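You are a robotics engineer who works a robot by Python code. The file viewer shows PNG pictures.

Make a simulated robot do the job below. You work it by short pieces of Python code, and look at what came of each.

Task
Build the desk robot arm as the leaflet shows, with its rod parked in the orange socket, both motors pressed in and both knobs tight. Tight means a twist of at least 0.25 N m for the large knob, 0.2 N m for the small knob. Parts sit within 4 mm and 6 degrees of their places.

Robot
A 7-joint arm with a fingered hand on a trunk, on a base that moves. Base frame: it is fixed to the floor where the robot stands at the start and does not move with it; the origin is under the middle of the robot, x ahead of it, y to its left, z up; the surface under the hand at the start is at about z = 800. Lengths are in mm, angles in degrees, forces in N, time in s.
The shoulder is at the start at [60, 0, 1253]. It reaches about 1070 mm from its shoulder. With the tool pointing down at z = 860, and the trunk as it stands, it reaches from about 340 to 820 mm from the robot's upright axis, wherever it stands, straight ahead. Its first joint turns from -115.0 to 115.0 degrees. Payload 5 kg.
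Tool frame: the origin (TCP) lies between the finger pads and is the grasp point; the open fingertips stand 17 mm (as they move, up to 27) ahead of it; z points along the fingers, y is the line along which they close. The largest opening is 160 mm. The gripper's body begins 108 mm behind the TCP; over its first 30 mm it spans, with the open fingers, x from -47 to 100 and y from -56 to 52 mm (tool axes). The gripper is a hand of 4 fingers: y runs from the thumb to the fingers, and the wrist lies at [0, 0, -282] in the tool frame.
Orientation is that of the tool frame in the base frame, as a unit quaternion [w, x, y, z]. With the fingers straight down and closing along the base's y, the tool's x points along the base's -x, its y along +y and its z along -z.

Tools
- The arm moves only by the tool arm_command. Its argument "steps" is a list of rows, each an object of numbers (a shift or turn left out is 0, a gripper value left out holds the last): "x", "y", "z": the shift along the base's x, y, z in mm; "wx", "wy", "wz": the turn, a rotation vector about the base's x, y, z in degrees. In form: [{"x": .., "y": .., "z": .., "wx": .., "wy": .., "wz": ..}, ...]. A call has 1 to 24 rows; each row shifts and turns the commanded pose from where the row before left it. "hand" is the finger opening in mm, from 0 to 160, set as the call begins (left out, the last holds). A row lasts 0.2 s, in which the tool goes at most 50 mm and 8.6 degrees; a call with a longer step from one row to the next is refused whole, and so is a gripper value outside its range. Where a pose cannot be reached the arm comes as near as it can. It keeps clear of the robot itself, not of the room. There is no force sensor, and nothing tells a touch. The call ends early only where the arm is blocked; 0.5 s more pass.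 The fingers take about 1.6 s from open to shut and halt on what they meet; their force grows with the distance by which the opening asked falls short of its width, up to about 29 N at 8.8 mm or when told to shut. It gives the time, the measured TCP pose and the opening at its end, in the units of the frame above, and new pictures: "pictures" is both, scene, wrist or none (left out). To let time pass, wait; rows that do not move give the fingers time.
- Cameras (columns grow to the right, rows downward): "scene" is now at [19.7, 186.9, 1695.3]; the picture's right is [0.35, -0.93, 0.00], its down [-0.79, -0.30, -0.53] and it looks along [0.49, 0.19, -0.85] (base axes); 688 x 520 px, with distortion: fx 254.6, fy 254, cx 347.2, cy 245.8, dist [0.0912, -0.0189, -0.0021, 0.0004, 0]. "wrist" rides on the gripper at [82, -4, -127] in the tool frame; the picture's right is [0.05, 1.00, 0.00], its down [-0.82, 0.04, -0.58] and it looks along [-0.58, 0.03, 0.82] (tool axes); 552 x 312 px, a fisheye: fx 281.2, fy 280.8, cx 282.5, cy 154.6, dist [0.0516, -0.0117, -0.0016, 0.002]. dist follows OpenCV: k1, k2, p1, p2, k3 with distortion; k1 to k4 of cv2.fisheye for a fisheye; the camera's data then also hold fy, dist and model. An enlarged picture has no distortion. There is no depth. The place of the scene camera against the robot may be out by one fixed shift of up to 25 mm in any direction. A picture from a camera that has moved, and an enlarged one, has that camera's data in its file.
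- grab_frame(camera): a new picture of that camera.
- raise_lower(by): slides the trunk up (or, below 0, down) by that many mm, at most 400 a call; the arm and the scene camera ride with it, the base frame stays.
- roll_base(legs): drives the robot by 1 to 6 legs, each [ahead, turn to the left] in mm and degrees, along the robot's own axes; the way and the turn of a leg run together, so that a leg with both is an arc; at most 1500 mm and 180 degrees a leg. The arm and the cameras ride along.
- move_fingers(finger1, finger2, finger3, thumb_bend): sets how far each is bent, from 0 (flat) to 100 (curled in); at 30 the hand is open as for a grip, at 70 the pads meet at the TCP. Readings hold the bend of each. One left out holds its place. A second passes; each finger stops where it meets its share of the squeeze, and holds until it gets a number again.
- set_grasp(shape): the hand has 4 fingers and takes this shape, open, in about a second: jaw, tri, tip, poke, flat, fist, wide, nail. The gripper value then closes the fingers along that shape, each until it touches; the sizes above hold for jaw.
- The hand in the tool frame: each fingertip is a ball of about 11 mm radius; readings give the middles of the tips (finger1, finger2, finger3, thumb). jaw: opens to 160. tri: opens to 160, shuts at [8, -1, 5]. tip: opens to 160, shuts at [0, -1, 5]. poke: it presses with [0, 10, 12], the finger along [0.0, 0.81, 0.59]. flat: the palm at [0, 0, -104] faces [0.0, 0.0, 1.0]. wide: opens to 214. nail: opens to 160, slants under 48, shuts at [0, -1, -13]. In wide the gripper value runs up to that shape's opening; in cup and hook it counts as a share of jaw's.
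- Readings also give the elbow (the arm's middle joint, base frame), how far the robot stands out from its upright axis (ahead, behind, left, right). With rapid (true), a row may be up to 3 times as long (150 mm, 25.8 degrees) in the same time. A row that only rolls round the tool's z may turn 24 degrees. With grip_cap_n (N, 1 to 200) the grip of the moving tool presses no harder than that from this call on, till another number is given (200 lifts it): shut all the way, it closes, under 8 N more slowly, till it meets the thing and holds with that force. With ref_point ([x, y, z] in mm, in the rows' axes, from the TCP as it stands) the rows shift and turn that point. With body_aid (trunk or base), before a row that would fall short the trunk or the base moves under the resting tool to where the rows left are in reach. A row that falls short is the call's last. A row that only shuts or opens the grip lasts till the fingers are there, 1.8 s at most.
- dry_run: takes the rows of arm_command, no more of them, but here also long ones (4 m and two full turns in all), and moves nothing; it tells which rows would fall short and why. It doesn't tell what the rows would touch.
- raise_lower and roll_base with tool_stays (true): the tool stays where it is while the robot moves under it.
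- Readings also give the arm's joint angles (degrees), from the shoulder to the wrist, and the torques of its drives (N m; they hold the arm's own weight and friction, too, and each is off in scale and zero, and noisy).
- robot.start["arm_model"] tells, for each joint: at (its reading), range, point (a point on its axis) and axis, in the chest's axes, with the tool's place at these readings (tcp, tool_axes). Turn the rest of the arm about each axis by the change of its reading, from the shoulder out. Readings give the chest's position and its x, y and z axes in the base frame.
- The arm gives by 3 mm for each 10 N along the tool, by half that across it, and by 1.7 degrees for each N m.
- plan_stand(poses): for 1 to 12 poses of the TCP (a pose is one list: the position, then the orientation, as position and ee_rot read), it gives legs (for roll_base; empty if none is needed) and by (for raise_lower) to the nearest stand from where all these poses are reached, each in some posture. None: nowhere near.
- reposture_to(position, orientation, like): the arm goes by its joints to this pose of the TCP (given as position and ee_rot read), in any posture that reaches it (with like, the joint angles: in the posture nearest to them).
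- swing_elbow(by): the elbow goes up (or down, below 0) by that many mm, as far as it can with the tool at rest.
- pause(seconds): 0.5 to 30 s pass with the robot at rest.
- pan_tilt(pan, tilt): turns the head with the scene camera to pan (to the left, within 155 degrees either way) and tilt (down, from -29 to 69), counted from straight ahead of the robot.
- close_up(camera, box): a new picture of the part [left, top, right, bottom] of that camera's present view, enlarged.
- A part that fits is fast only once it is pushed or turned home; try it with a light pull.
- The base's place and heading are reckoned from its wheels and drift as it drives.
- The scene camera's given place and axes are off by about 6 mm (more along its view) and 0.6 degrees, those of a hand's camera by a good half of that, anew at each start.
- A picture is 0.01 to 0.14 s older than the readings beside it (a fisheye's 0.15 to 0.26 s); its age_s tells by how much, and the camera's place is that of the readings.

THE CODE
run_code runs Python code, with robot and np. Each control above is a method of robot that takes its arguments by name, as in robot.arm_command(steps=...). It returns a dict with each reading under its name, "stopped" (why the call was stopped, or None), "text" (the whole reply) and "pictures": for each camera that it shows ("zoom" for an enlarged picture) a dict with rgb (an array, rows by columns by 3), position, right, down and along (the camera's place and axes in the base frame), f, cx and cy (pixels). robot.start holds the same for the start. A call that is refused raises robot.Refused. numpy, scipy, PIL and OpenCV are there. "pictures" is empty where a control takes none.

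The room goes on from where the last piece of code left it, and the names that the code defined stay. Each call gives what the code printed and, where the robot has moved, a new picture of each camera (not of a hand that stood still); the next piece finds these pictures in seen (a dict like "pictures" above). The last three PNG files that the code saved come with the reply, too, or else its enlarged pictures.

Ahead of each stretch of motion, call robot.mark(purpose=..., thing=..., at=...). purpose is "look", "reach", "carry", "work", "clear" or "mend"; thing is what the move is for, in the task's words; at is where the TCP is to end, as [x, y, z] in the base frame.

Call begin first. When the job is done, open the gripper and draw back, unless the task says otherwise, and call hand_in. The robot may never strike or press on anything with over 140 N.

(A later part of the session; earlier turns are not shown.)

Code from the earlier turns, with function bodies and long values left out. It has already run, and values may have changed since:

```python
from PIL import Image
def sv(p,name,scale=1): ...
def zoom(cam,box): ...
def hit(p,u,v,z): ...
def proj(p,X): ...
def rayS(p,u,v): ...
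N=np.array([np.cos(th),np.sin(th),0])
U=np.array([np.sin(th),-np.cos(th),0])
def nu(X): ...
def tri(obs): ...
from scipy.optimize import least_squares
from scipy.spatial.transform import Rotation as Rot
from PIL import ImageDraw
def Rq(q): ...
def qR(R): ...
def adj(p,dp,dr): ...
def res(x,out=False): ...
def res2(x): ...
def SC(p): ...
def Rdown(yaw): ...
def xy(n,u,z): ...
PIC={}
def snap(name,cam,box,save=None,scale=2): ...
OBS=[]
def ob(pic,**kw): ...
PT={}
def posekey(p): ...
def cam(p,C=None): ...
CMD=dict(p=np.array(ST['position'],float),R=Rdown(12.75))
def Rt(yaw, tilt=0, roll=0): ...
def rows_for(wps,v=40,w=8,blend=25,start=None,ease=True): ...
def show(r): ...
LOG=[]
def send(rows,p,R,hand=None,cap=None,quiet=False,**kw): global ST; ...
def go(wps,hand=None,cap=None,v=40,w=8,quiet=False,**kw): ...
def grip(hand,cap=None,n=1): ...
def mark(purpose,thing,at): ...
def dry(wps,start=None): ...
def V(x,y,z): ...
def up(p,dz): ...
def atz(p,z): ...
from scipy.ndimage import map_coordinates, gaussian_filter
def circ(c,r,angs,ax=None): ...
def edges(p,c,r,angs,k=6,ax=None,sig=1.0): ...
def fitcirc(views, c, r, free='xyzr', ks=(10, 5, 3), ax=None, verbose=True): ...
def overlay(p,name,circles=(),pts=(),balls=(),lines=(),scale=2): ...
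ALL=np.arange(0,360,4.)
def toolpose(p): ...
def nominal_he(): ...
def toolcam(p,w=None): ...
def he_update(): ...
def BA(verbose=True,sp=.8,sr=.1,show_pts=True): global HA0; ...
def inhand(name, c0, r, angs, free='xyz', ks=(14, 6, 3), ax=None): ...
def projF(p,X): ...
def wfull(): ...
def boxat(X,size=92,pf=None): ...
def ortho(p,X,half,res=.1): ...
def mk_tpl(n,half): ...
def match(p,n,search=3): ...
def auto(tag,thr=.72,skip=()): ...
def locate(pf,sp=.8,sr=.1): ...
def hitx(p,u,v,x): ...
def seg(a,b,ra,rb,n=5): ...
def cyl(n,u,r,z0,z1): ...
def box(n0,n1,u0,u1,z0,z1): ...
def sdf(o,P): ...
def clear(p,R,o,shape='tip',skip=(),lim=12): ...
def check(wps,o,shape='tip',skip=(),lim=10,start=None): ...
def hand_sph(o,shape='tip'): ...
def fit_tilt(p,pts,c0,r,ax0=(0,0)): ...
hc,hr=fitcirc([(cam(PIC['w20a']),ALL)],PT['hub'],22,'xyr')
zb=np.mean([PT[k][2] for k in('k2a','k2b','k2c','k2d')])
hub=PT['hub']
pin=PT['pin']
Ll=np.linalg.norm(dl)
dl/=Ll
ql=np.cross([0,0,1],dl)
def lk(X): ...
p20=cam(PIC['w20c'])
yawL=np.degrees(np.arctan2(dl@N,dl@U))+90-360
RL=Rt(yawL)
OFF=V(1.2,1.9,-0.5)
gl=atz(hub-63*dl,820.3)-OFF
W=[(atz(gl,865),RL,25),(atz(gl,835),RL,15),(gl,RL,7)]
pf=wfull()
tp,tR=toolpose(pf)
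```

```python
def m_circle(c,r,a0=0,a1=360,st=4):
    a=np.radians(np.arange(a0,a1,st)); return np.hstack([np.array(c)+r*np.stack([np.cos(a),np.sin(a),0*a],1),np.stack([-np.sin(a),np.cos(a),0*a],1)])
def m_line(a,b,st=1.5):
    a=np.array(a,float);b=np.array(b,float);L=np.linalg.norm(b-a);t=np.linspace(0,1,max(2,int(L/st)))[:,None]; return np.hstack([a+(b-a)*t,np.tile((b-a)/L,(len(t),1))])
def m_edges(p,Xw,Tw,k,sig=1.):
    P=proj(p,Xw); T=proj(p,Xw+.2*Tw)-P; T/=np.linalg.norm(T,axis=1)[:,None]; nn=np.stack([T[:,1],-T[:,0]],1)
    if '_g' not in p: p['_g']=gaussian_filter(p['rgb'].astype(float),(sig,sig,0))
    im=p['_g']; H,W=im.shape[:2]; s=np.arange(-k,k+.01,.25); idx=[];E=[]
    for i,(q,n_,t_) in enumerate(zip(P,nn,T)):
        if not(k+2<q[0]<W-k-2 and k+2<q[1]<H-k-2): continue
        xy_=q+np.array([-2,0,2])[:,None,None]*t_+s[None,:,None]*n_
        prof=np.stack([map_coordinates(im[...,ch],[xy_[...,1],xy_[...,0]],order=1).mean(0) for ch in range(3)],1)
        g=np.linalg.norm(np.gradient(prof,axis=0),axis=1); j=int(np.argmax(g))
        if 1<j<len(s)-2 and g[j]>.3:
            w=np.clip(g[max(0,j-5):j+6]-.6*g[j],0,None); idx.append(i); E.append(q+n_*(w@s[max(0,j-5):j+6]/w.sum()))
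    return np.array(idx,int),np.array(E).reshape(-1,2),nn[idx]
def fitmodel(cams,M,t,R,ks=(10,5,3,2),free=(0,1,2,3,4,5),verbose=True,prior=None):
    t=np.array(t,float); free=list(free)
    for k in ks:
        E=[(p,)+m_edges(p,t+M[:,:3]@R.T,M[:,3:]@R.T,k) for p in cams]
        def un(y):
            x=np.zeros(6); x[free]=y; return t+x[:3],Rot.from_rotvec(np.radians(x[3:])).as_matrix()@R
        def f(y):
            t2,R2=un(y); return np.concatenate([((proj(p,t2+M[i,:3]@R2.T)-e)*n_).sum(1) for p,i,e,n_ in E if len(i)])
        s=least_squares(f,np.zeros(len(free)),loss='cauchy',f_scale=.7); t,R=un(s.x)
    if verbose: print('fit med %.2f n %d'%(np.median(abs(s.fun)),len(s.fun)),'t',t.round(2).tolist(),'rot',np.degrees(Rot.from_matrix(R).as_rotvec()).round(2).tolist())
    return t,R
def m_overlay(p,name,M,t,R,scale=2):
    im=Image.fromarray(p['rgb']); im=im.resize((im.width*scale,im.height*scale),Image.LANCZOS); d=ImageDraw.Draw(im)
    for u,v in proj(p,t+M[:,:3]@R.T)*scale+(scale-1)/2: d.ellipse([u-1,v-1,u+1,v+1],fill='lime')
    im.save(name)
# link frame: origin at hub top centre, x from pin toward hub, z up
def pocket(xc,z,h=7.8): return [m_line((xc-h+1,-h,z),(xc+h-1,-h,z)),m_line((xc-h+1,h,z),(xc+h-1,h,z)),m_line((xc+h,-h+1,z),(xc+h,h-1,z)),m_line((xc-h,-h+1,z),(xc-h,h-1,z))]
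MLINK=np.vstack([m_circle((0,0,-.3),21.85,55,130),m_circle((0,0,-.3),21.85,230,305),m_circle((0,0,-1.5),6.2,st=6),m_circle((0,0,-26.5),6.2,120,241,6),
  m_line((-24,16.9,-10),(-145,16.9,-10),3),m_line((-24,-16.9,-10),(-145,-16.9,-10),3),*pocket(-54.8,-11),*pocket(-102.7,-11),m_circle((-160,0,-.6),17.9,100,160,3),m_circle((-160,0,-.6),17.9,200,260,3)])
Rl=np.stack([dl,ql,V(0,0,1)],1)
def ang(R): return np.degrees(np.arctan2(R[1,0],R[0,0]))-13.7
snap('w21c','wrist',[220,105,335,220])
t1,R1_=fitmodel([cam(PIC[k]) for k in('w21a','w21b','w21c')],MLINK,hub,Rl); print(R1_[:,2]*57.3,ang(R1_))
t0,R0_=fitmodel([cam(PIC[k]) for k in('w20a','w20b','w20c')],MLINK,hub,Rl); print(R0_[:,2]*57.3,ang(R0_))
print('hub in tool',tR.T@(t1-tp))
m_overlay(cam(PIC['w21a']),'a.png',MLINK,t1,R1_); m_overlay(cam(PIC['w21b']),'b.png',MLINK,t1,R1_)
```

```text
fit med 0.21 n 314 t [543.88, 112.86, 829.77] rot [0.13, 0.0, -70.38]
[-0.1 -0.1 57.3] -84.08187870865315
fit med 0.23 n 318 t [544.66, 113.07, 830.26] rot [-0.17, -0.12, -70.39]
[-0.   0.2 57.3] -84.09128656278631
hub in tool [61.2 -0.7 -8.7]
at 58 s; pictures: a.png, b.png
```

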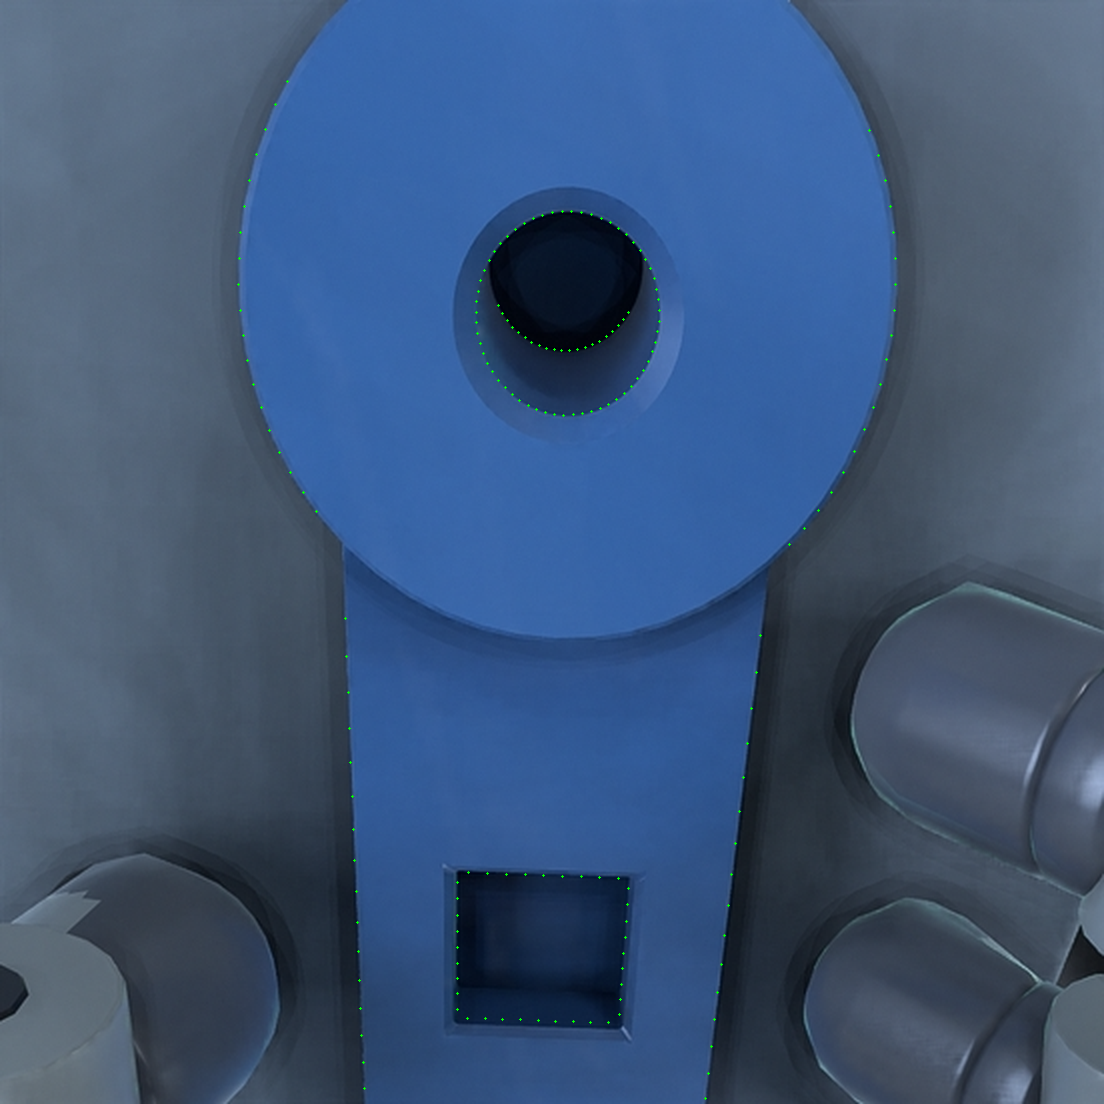

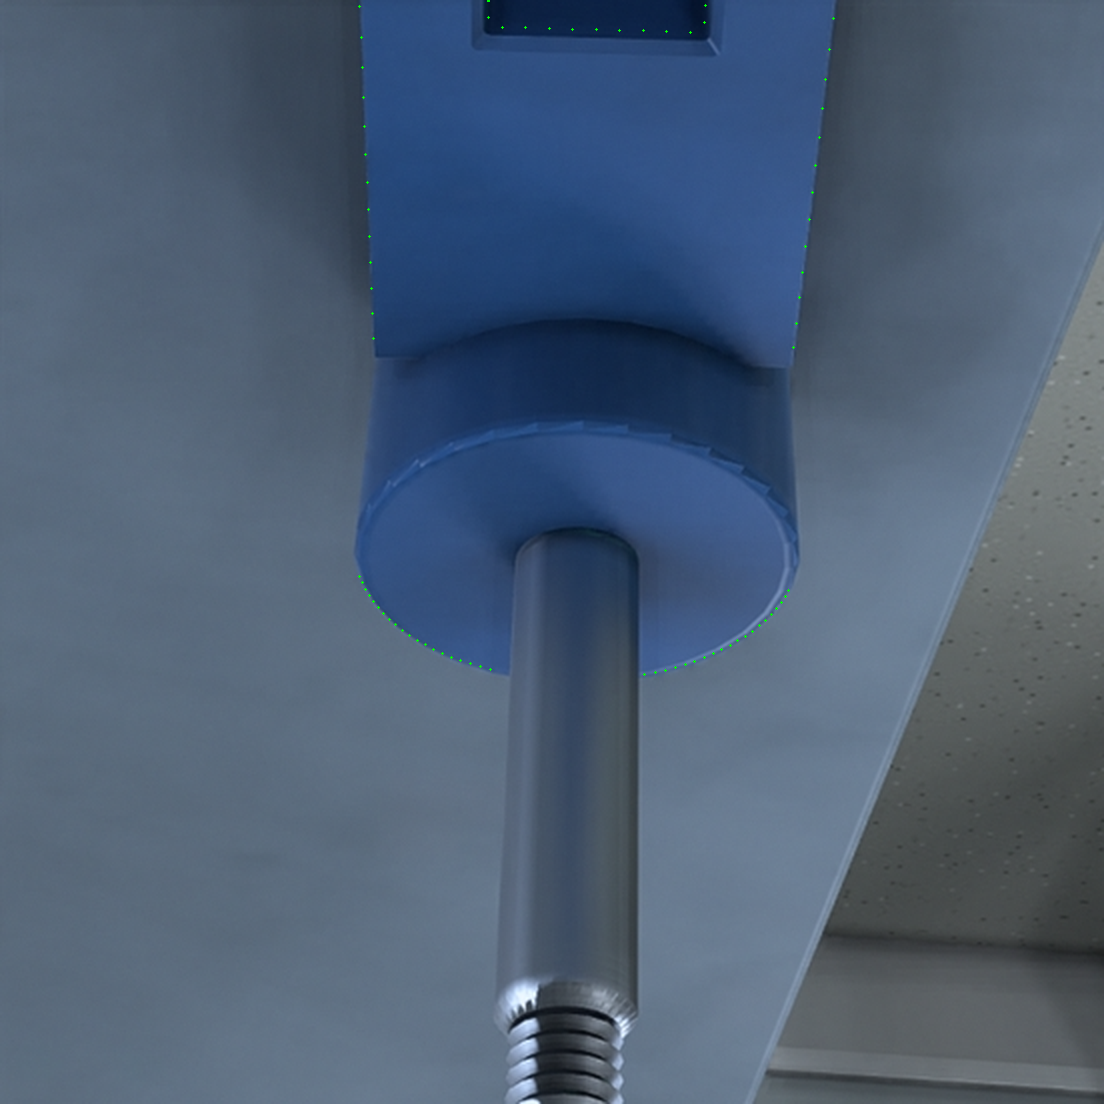

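```python
MLINK=np.vstack([m_circle((0,0,-.3),21.85,55,130),m_circle((0,0,-.3),21.85,230,305),m_circle((0,0,-1.5),6.2,st=6),m_circle((0,0,-26.5),6.2,120,241,6),
  m_line((-80,16.9,-10),(-145,16.9,-10),3),m_line((-110,-16.9,-10),(-145,-16.9,-10),3),m_line((-22,16.9,-10),(-45,16.9,-10),3),*pocket(-54.8,-11,8.05),*pocket(-102.8,-11,8.05),m_circle((-160,0,-.6),17.9,100,160,3),m_circle((-160,0,-.6),17.9,200,260,3)])
t1,R1_=fitmodel([cam(PIC[k]) for k in('w21a','w21b','w21c')],MLINK,t1,R1_); print(R1_[:,2]*57.3)
LT=(tR.T@(t1-tp),tR.T@R1_)
def link_in_hand(tag):
    global LT
    snap(tag+'a','wrist',[190,0,370,130]); snap(tag+'b','wrist',[217,202,327,312]); snap(tag+'c','wrist',[220,105,335,220])
    cs=[toolcam(PIC[tag+k]) for k in 'abc']; LT=fitmodel(cs,MLINK,*LT,ks=(20,10,5,3,2),verbose=False)
    E=np.degrees(Rot.from_matrix(LT[1]@np.diag([1,-1,-1.])).as_rotvec()); print('hub in tool',LT[0].round(2).tolist(),'rot in tool',E.round(2).tolist()); return cs
r=go([(up(CMD['p'],-1.4),RL)],hand=44,quiet=True)
r=grip(0,cap=22,n=3)
cs=link_in_hand('w22')
mark('carry','long blue link',xy(699,-572,904))
p=CMD['p']; r=go([(up(p,8),RL,4),(up(p,40),RL,15)])
cs=link_in_hand('w23'); m_overlay(cs[0],'a.png',MLINK,*LT); m_overlay(cs[1],'b.png',MLINK,*LT)
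```

```text
fit med 0.19 n 272 t [543.88, 112.86, 829.84] rot [0.09, 0.03, -70.38]
[-0.  -0.1 57.3]
t 60.3 stop None pos [523.1, 170.2, 819.1] nu [548.53 -41.47] err [ 0.68 -0.1  -0.3 ] rot err [ 0.04  0.25 -0.11] open 29.3
  tips [[29.9, 25.8, 6.2], [0.4, 25.0, 6.7], [-30.0, 25.5, 6.0], [0.4, -27.1, 3.7]] 
  q [-10.1, 68.9, -51.7, 129.4, 81.9, 55.3, 44.1] tq [-0.1, -17.59, -6.7, -0.35, 0.06, -0.22, -0.05] chest z 1253.4
hub in tool [61.13, -0.71, -10.88] rot in tool [1.01, -0.0, -0.52]
t 61.7 stop None pos [523.6, 172.9, 859.7] nu [549.65 -43.97] err [1.18 2.6  0.3 ] rot err [-0.03  0.16 -0.27] open 29.2
  tips [[29.9, 25.8, 6.2], [0.4, 25.0, 6.7], [-30.0, 25.5, 6.0], [0.4, -27.1, 3.7]] 
  q [-12.3, 63.7, -55.8, 131.7, 75.3, 55.8, 47.2] tq [0.8, -17.25, -6.93, -1.51, -0.01, -0.03, -0.08] chest z 1253.4
hub in tool [61.07, -0.81, -11.22] rot in tool [1.11, 0.35, -0.58]
at 62 s; pictures: scene, wrist, a.png, b.png
```

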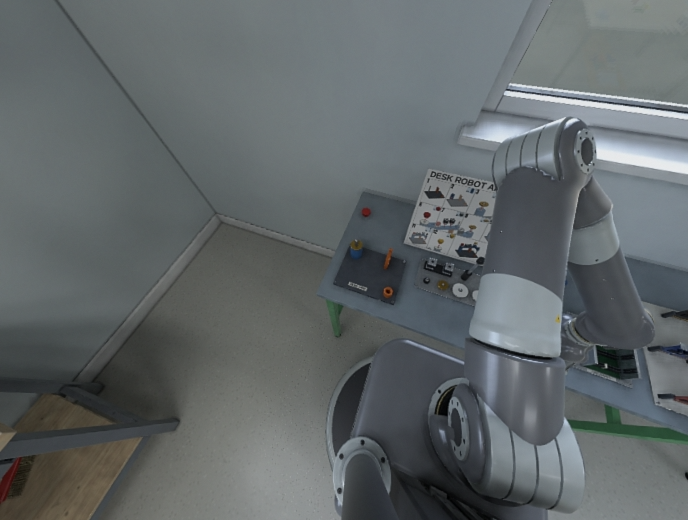

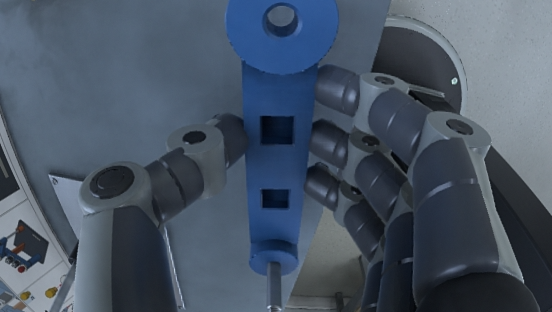

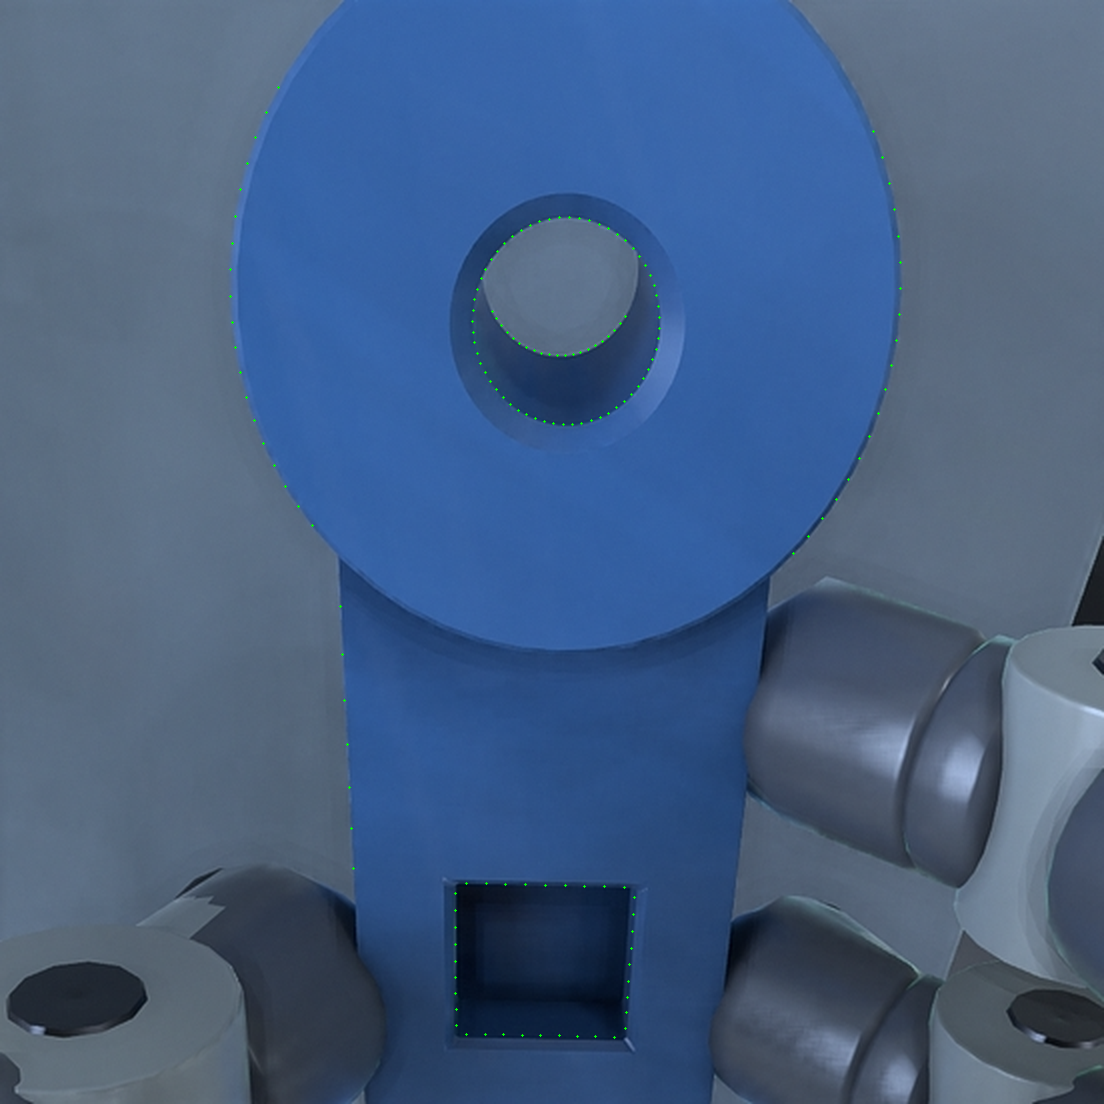

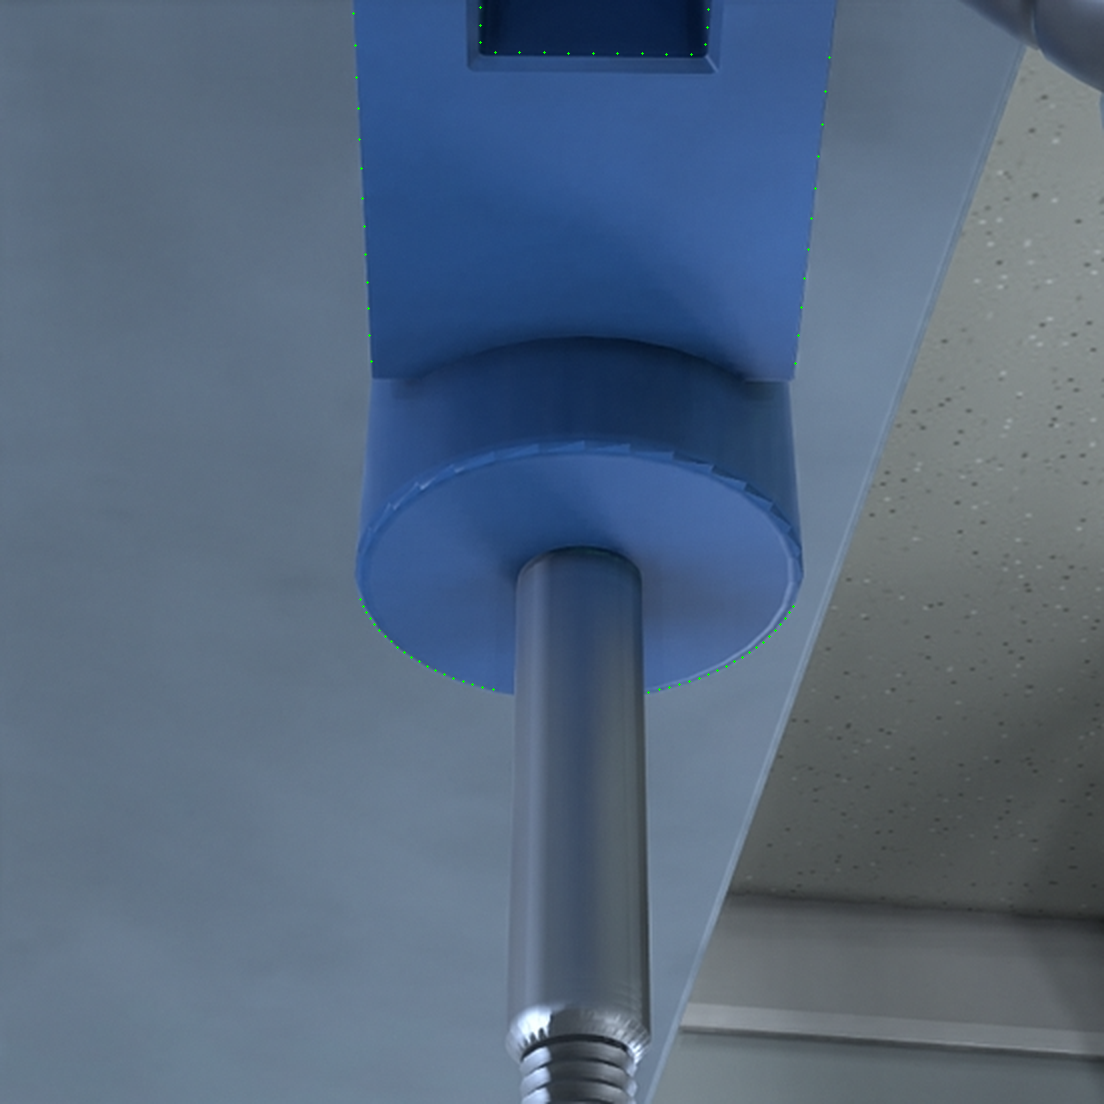

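```python
a=np.radians(-0.8); DU=U*np.cos(a)+N*np.sin(a); DN=np.cross(V(0,0,1),DU)
RLd=np.stack([-DU,-DN,V(0,0,1)],1)
def tool_for(t_d,R_d,IH): R=R_d@IH[1].T; return t_d-R@IH[0],R
POST=PT['post'].copy()
pt,Rp=tool_for(atz(POST,927.4+28+9),RLd,LT); pt=pt-V(0.6,1.2,-1)
p=CMD['p']
W=[(atz(p,950),Rt(-250)),(xy(590,-150,990),Rt(-215)),(xy(630,-370,990),Rt(-150)),(atz(pt,985)+U*25,Rt(-96)),(up(pt,12),Rp,20),(pt,Rp,8)]
check(W,34,'jaw',skip=('link','pin')); print(len(rows_for(W,45,8.5)[0]))
r=go(W,v=45,w=8.5)
cs=link_in_hand('w24'); pf=auto('w24'); tp,tR=locate(pf); sv(PIC['w24a'],'a.png',2); sv(PIC['w24c'],'b.png',2)
```

```text
clearance {}
24
t 67.0 stop None pos [545.6, 723.9, 955.3] nu [ 701.52 -574.09] err [1.62 2.66 0.73] rot err [ 0.41 -0.11 -0.3 ] open 29.1
  tips [[29.9, 25.8, 6.2], [0.4, 25.0, 6.7], [-30.0, 25.5, 6.0], [0.3, -26.1, 4.1]] 
  q [-63.8, 42.5, -36.2, 109.8, 25.9, 45.4, -6.3] tq [0.46, -22.35, -4.36, -6.36, -0.1, -0.25, -0.04] chest z 1252.8
hub in tool [61.27, -0.78, -11.54] rot in tool [1.29, 0.63, -0.63]
w24 [('tFL', 0.81), ('m1', 0.98), ('m2', 0.97), ('lTL', 1.0), ('lTR', 1.0), ('lBL', 1.0), ('lBR', 1.0)]
locate [0.85, -1.87, -0.91, -0.05, -0.03, 0.07] rms 0.92 tool [544.9 724.1 955. ] tool-cmd [0.9 2.8 0.4] rot [0.37, -0.14, -0.2]
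at 67 s; pictures: scene, wrist, a.png, b.png
```

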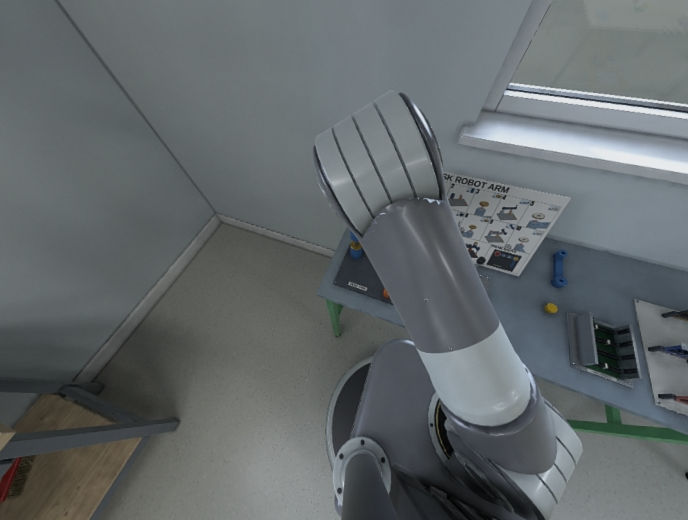

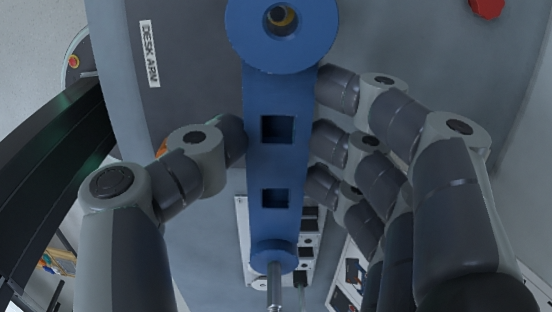

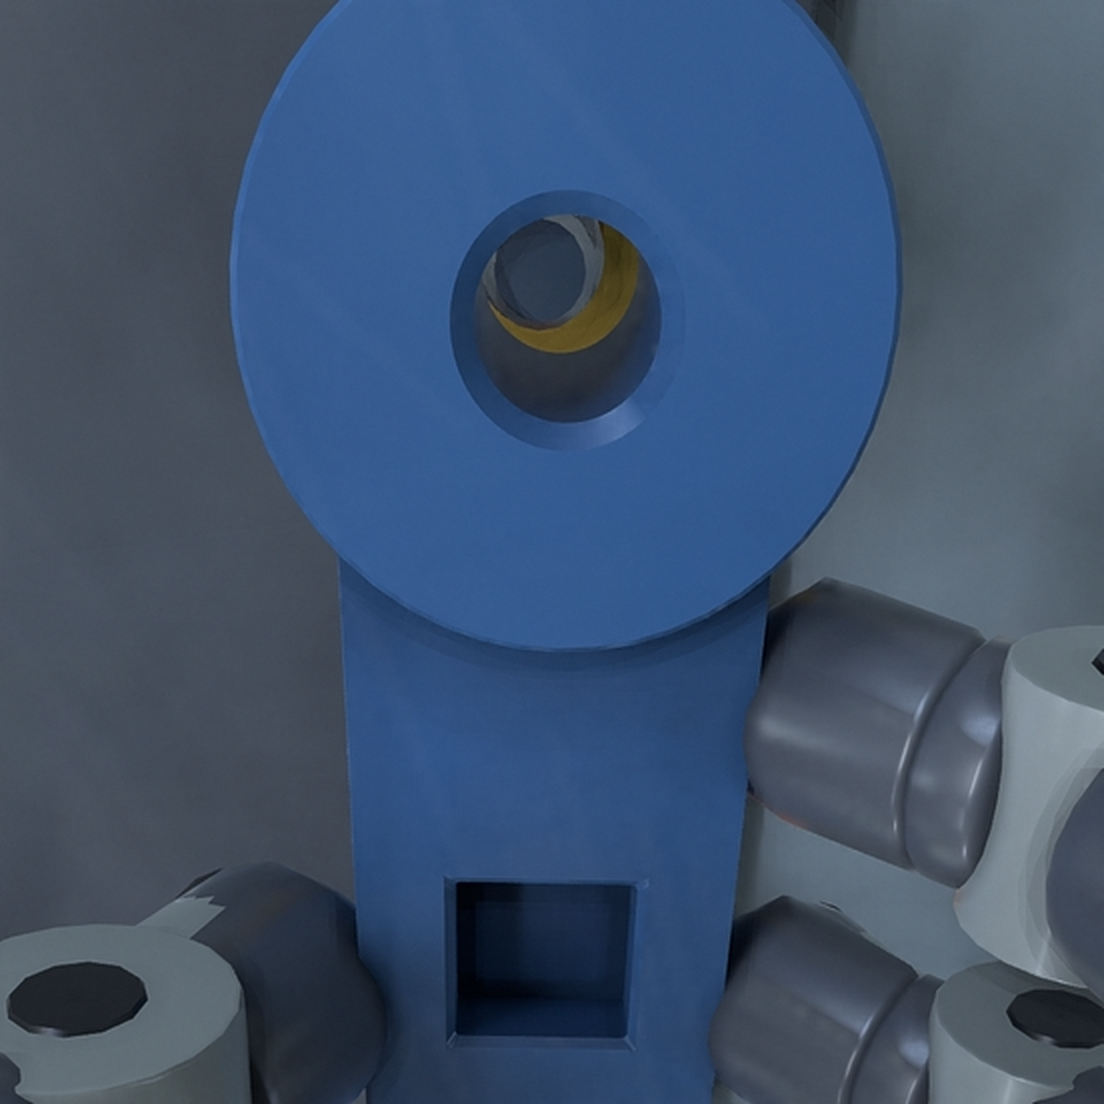

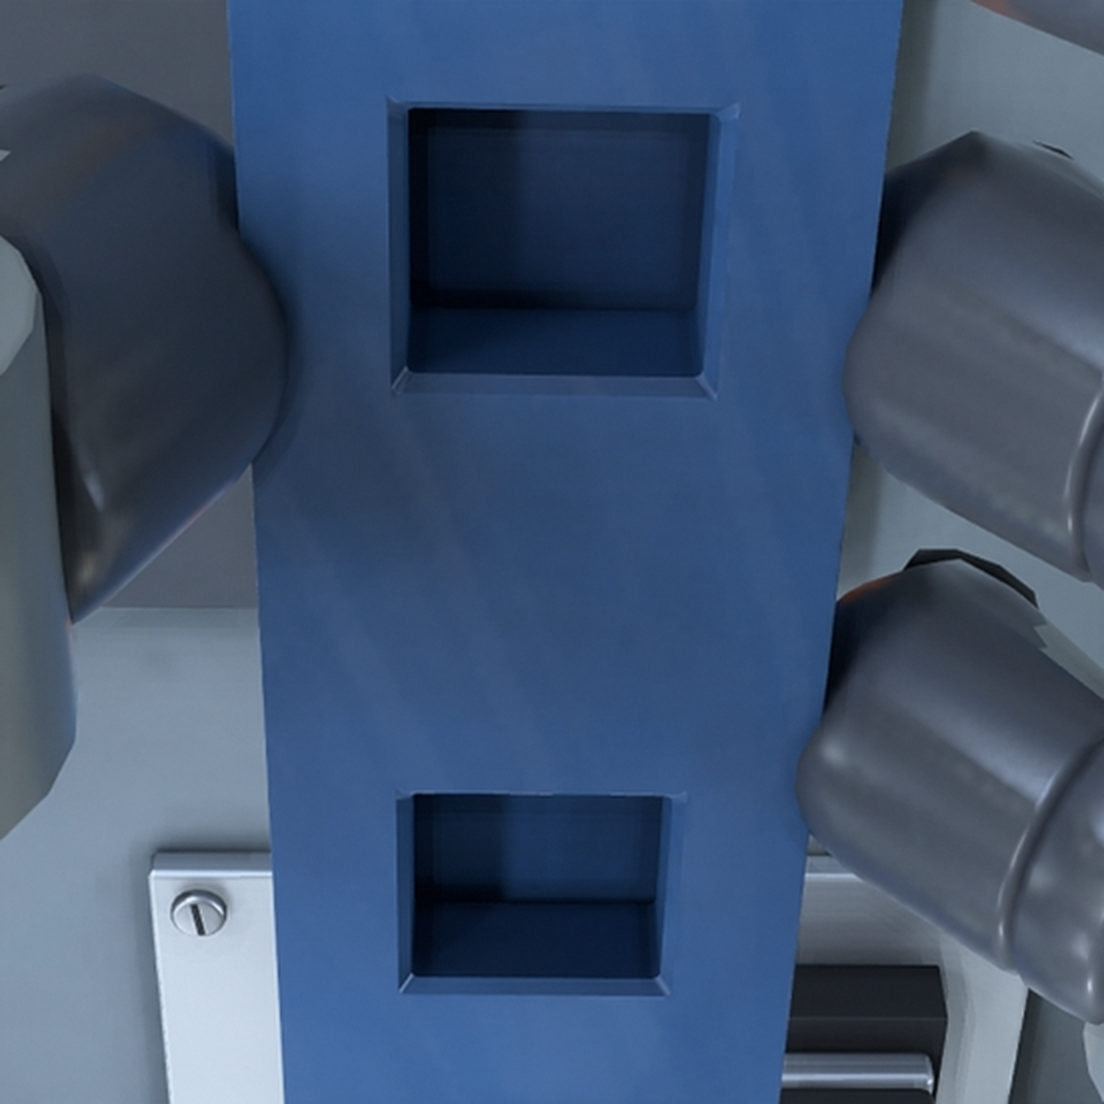

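```python
q=snap('w24d','wrist',[252,0,312,50]); 
c,r_=fitcirc([(cam(q),np.arange(-200,-20,6.))],PT['post'],4,'xy',ks=(16,6,3)); print(c-PT['post'])
OBS.append(('w24d','post',*proj(cam(q),c))); tp,tR=locate(pf)
def report_part(tp,tR,IH,t_d,R_d,depth=0):
    t=tp+tR@IH[0]; R=tR@IH[1]; e=np.degrees(Rot.from_matrix(R@R_d.T).as_rotvec()); b=t-R[:,2]*depth
    print('part err top',(t-t_d).round(2).tolist(),'bottom',(b-t_d).round(2).tolist(),'rot',e.round(2).tolist()); return t,R
t,R=report_part(tp,tR,LT,PT['post'],RLd,28)
overlay(cam(q),'a.png',[(PT['post'],4),(t-R[:,2]*26.5,6.2),(t-R[:,2]*1.5,6.2)])
```

```text
circle [530.36, 781.22, 927.36] nu [700.29, -633.39] r 4.00 med res 0.44 n 19
[-0.2 -0.7  0. ]
locate [1.11, -1.19, -1.49, -0.29, 0.11, 0.08] rms 1.04 tool [545.2 724.7 954.4] tool-cmd [ 1.2  3.5 -0.2] rot [0.12, -0.01, -0.19]
part err top [0.74, 2.52, 38.29] bottom [0.63, 2.7, 10.29] rot [0.35, 0.23, -0.14]
at 67 s; pictures: a.png
```

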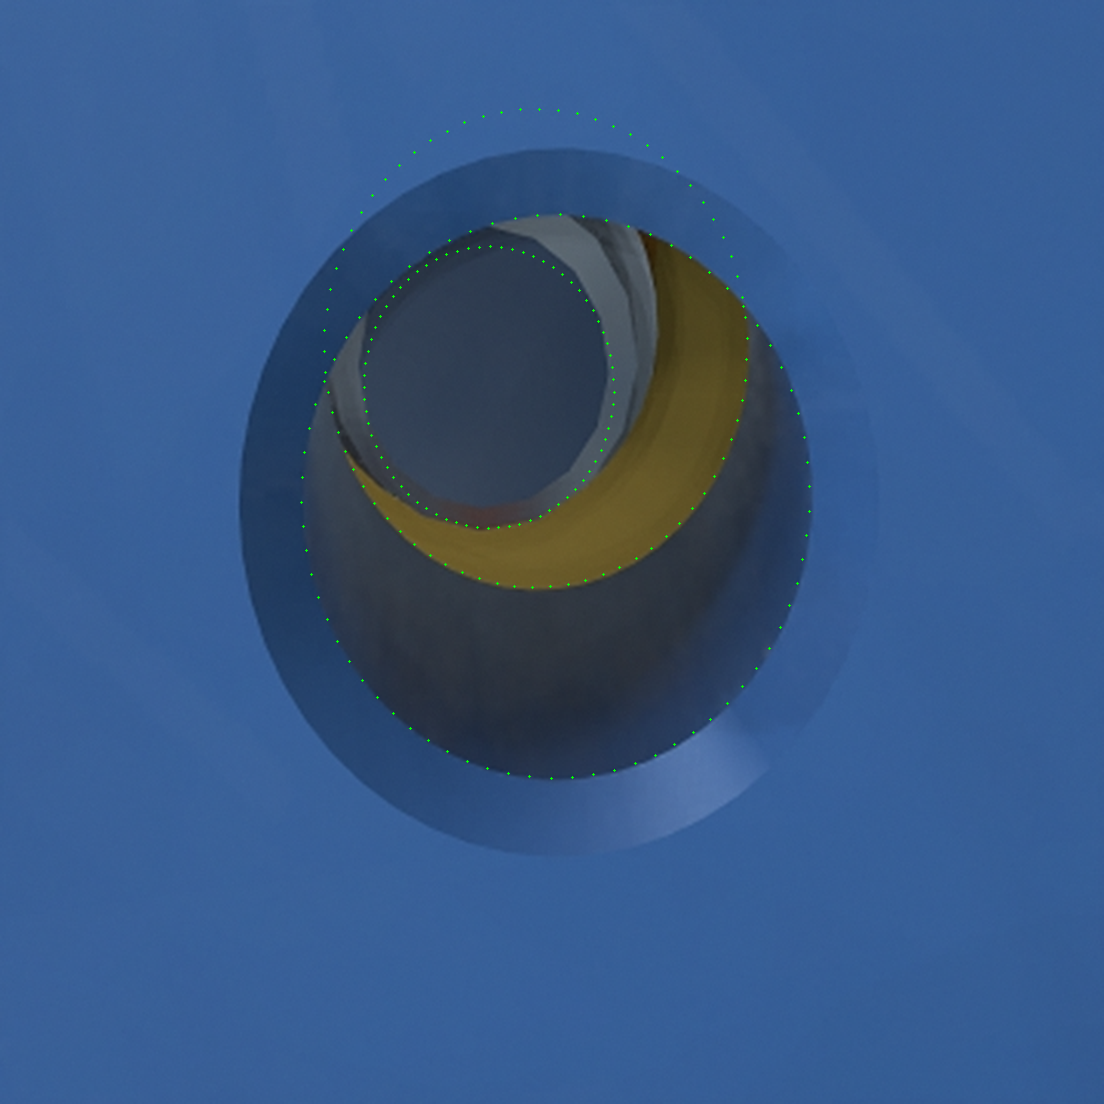

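```python
ob('w24d',post=(484,367)); tp,tR=locate(pf); t,R=report_part(tp,tR,LT,PT['post'],RLd,28)
def correct(tp,tR,IH,t_d,R_d):
    # commanded pose that takes the held part from where it is seen to (t_d,R_d)
    pt,Rp=tool_for(t_d,R_d,IH); return CMD['p']+(pt-tp),(Rp@tR.T)@CMD['R']
pt,Rp=correct(tp,tR,LT,up(PT['post'],28-3),RLd); print(pt-CMD['p'])
r=go([(atz(pt,CMD['p'][2]-5),Rp,4),(pt,Rp,4)])
cs=link_in_hand('w25'); pf=auto('w25'); q=snap('w25d','wrist',[252,0,312,50]); tp,tR=locate(pf); t,R=report_part(tp,tR,LT,PT['post'],RLd,28)
overlay(cam(q),'a.png',[(PT['post'],4),(t-R[:,2]*26.5,6.2),(t-R[:,2]*1.5,6.2)])
```

```text
locate [1.28, -1.81, -0.77, -0.05, 0.07, 0.02] rms 0.99 tool [545.3 724.1 955.1] tool-cmd [1.3 2.9 0.5] rot [0.37, -0.04, -0.25]
part err top [0.97, 1.87, 39.26] bottom [0.88, 2.16, 11.27] rot [0.6, 0.19, -0.2]
[ -0.7  -1.9 -13.6]
t 68.3 stop None pos [542.8, 720.8, 941.5] nu [ 698.07 -571.74] err [-0.45  1.5   0.53] rot err [ 0.26  0.08 -0.02] open 28.7
  tips [[29.9, 25.8, 6.2], [0.1, 24.9, 7.7], [-30.0, 25.5, 6.0], [0.0, -27.5, 3.7]] 
  q [-64.1, 44.3, -36.3, 109.8, 27.6, 44.4, -7.2] tq [1.05, -22.29, -4.39, -5.64, -0.16, -0.19, -0.08] chest z 1252.9
hub in tool [61.31, -0.78, -11.4] rot in tool [1.37, 0.58, -0.56]
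w25 [('tFL', 0.79), ('m1', 0.98), ('m2', 0.97), ('lTL', 1.0), ('lTR', 1.0), ('lBL', 1.0), ('lBR', 1.0)]
locate [0.98, 0.36, -0.43, -0.04, -0.1, 0.01] rms 0.88 tool [544.2 721.  942. ] tool-cmd [0.9 1.7 1.1] rot [0.13, -0.06, 0.03]
part err top [-0.72, -1.14, 25.15] bottom [-0.75, -1.29, -2.85] rot [-0.31, 0.06, 0.21]
at 68 s; pictures: scene, wrist, a.png
```

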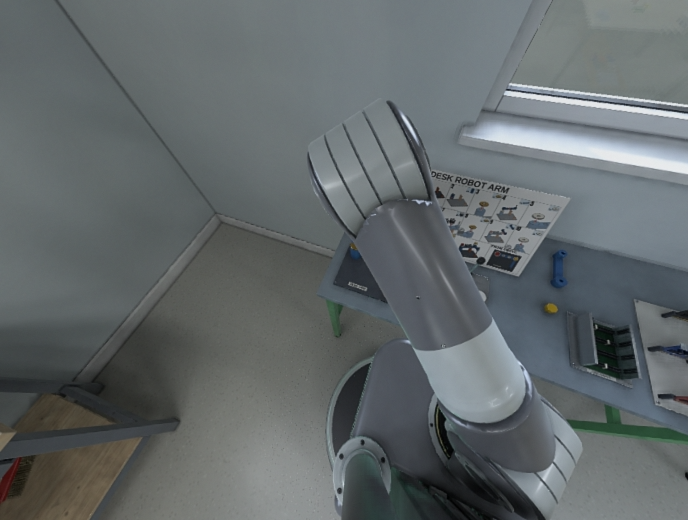

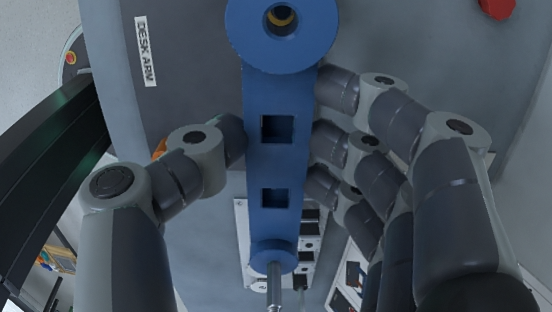

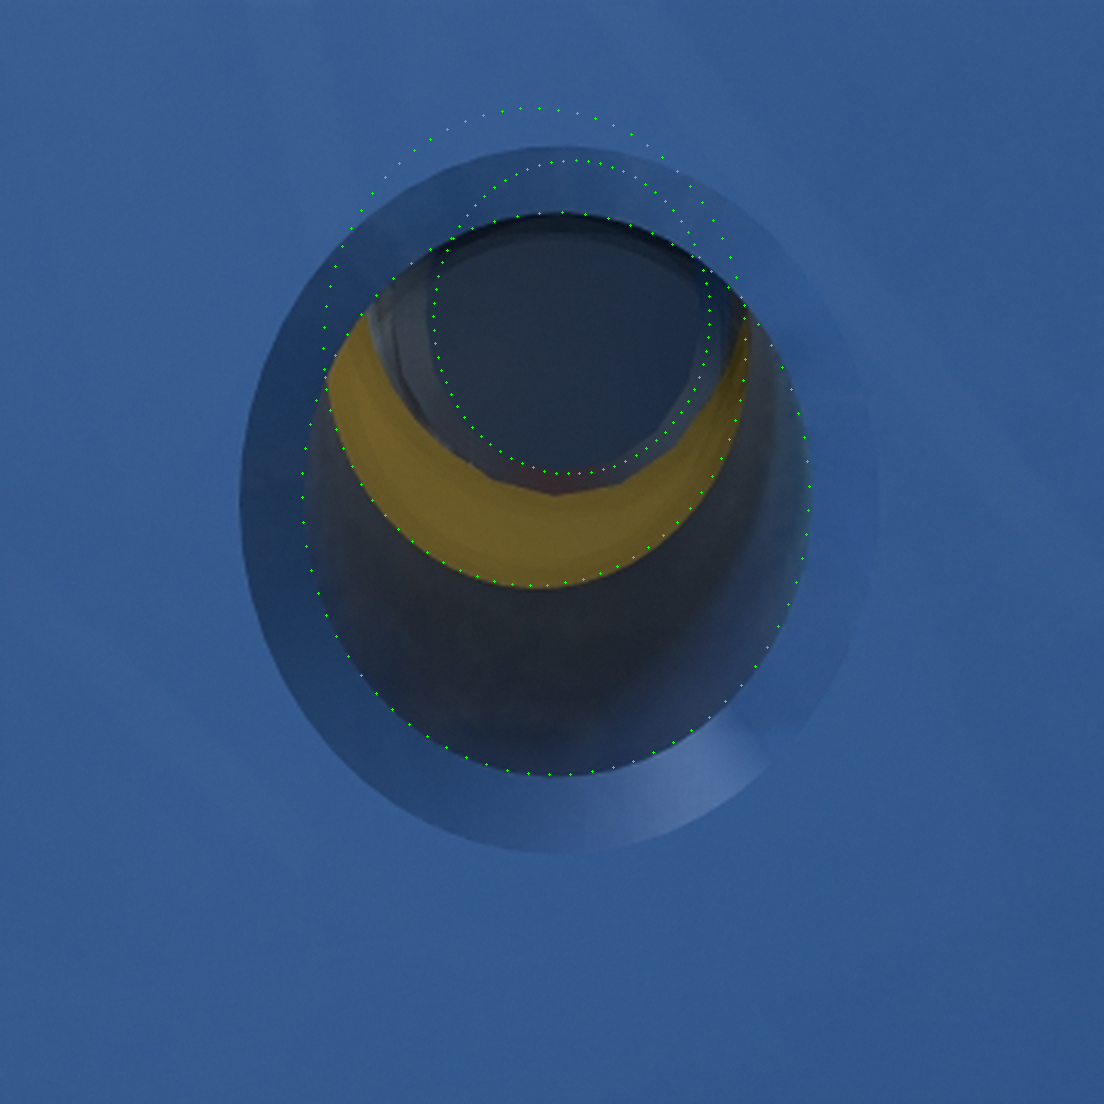

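```python
p=CMD['p']+V(.5,.9,0); Rp=CMD['R']
r=go([(up(p,-3),Rp,3),(up(p,-16),Rp,3.5)])
cs=link_in_hand('w26'); pf=auto('w26'); q=snap('w26d','wrist',[252,0,312,50]); tp,tR=locate(pf); t,R=report_part(tp,tR,LT,PT['post'],RLd,28)
overlay(cam(q),'a.png',[(PT['post'],4),(t-R[:,2]*26.5,6.2),(t-R[:,2]*1.5,6.2)])
```

```text
t 69.7 stop None pos [542.3, 721.7, 924.8] nu [ 697.8  -572.73] err [-1.45  1.5  -0.17] rot err [ 0.36  0.01 -0.18] open 29.0
  tips [[29.9, 25.8, 6.2], [0.1, 24.9, 7.7], [-30.0, 25.5, 6.0], [0.0, -27.5, 3.7]] 
  q [-62.9, 46.0, -34.6, 109.5, 29.6, 42.5, -7.6] tq [1.17, -21.41, -4.51, -4.56, -0.52, -0.06, -0.07] chest z 1252.9
hub in tool [61.11, -0.79, -12.88] rot in tool [1.43, 1.86, -0.52]
w26 [('tFL', 0.78), ('tBL', 0.83), ('lTL', 1.0), ('lTR', 1.0), ('lBL', 1.0), ('lBR', 1.0)]
locate [1.03, 0.06, 1.59, -0.07, -0.09, 0.05] rms 1.03 tool [544.2 721.7 925.1] tool-cmd [0.4 1.5 0.2] rot [0.27, -0.08, -0.08]
part err top [-0.6, -0.61, 9.86] bottom [-0.78, -0.08, -18.14] rot [1.08, 0.37, 0.07]
at 70 s; pictures: scene, wrist, a.png
```

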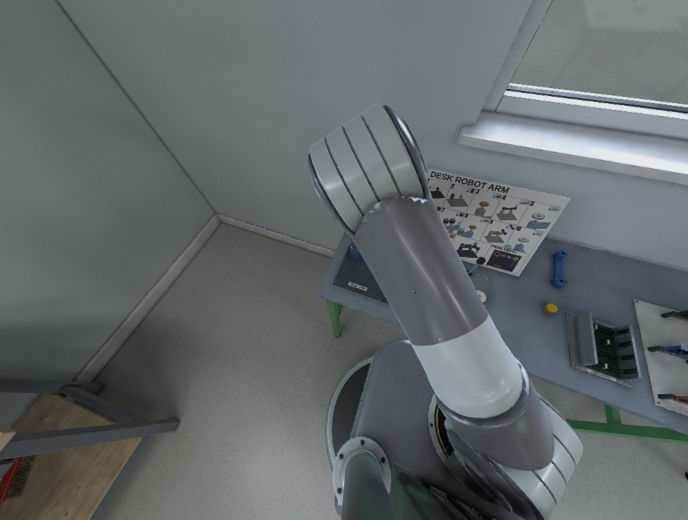

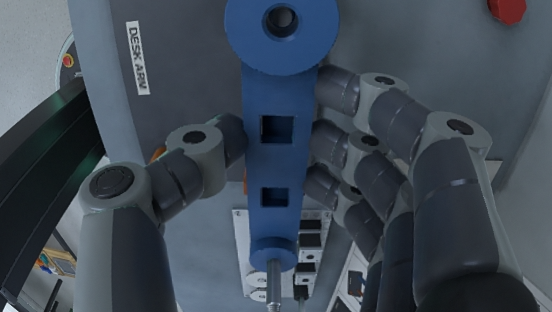

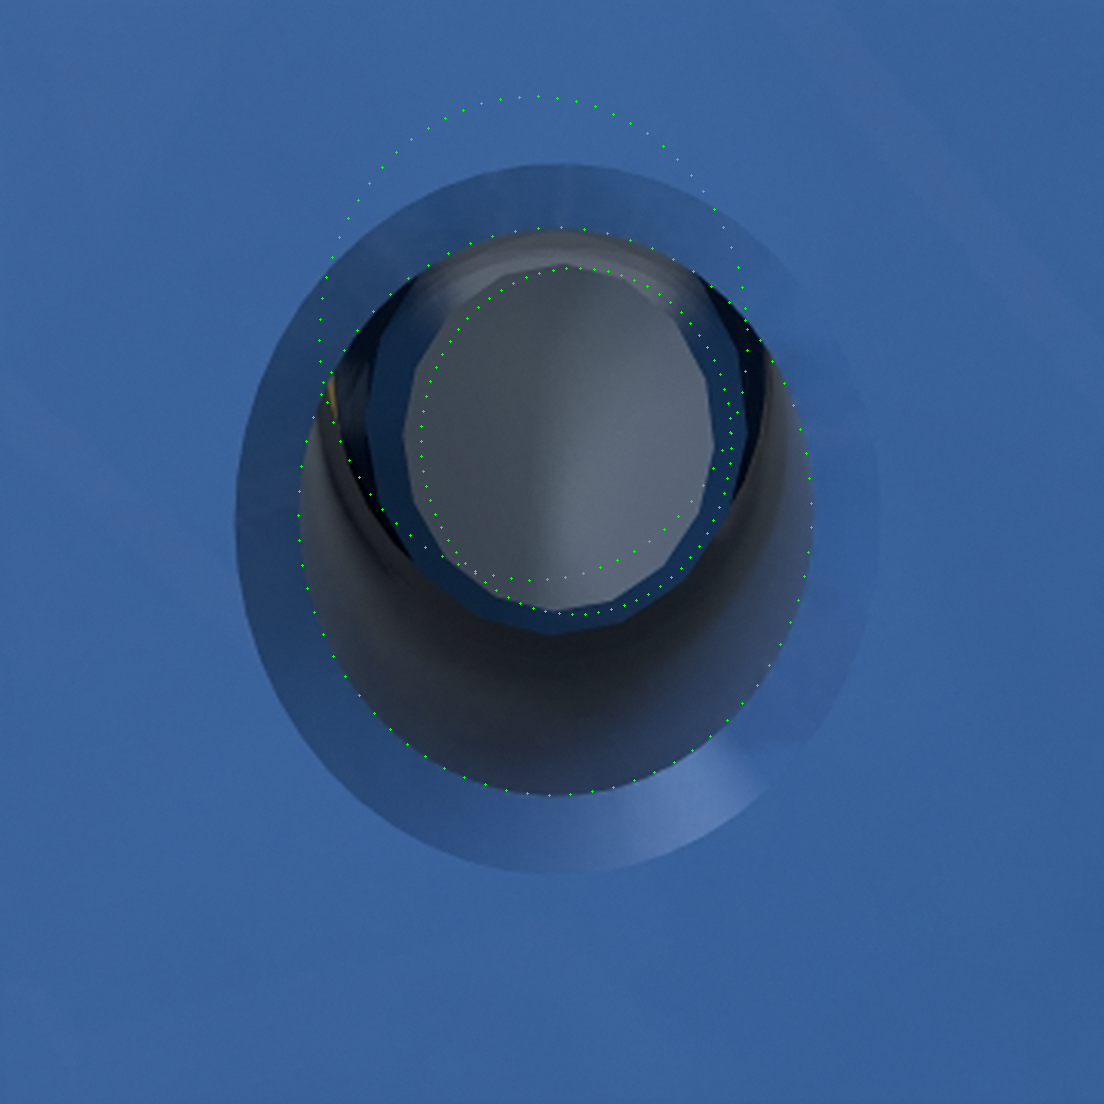

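```python
AM=robot.start['arm_model']
def fk(q):
    T=np.eye(4); axes=[];pts=[]
    for i in range(7):
        a=np.array(AM['axis'][i]);p_=np.array(AM['point'][i]); axes.append(T[:3,:3]@a); pts.append(T[:3,:3]@p_+T[:3,3])
        Ri=Rot.from_rotvec(a/np.linalg.norm(a)*np.radians(q[i]-AM['at'][i])).as_matrix(); Ti=np.eye(4); Ti[:3,:3]=Ri; Ti[:3,3]=p_-Ri@p_; T=T@Ti
    return T[:3,:3]@np.array(AM['tcp'])+T[:3,3],T[:3,:3]@np.array(AM['tool_axes']).T,np.array(axes),np.array(pts)
SIGT=np.array([.45,.35,.25,.2,.08,.07,.04])
def force(s1,s0,at=V(0,0,0),mz=False):
    # force on the hand (base axes) from the change of the torques between two readings; at: point in the tool frame
    p_,R_,ax,pts=fk(s1['joint angles']); C=np.array(s1['chest axes']).T; X=p_+R_@at
    J=np.cross(ax,X-pts)/1000; d=-(np.array(s1['joint torques'])-np.array(s0['joint torques']))
    if mz: J=np.hstack([J,ax[:,2:3]])
    x,res_,*_=np.linalg.lstsq(J/SIGT[:,None],d/SIGT,rcond=None); return np.r_[C@x[:3],x[3:]],(d-J@x)
print(force(LOG[-1][2],LOG[-2][2],V(61,0,10)))
q=snap('w26e','wrist',[220,135,330,245],'a.png')
overlay(cam(q),'a.png',pts=[PT['cr1'],PT['cr3'],PT['cr4']],lines=[(t+R@V(-90,s*17,-24),t+R@V(-140,s*17,-24)) for s in(1,-1)])
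for n in('cr1','cr3','cr4'): print(n,R.T@(PT[n]-t))
p2=cam(PIC['w2c']); 
for n,uv,z in(('lip in near',(572,462),892),('lip in near',(710,470),892),('lip in far',(620,850),891),('lip in far',(738,853),891)): print(n,nu(hit(p2,uv[0]/2,uv[1]/2,z)))
```

```text
(array([0.4, 1.6, 0.7]), array([ 0.3,  0. , -0. ,  0. ,  0. , -0. , -0.1]))
cr1 [-119.4   22.5  -40.7]
cr3 [-119.3  -23.1  -39.7]
cr4 [-130.8  -23.1  -38.8]
lip in near [ 681.1 -503.6  892. ]
lip in near [ 681.2 -515.4  892. ]
lip in far [ 715.  -504.3  891. ]
lip in far [ 714.8 -515.3  891. ]
at 70 s; pictures: a.png
```

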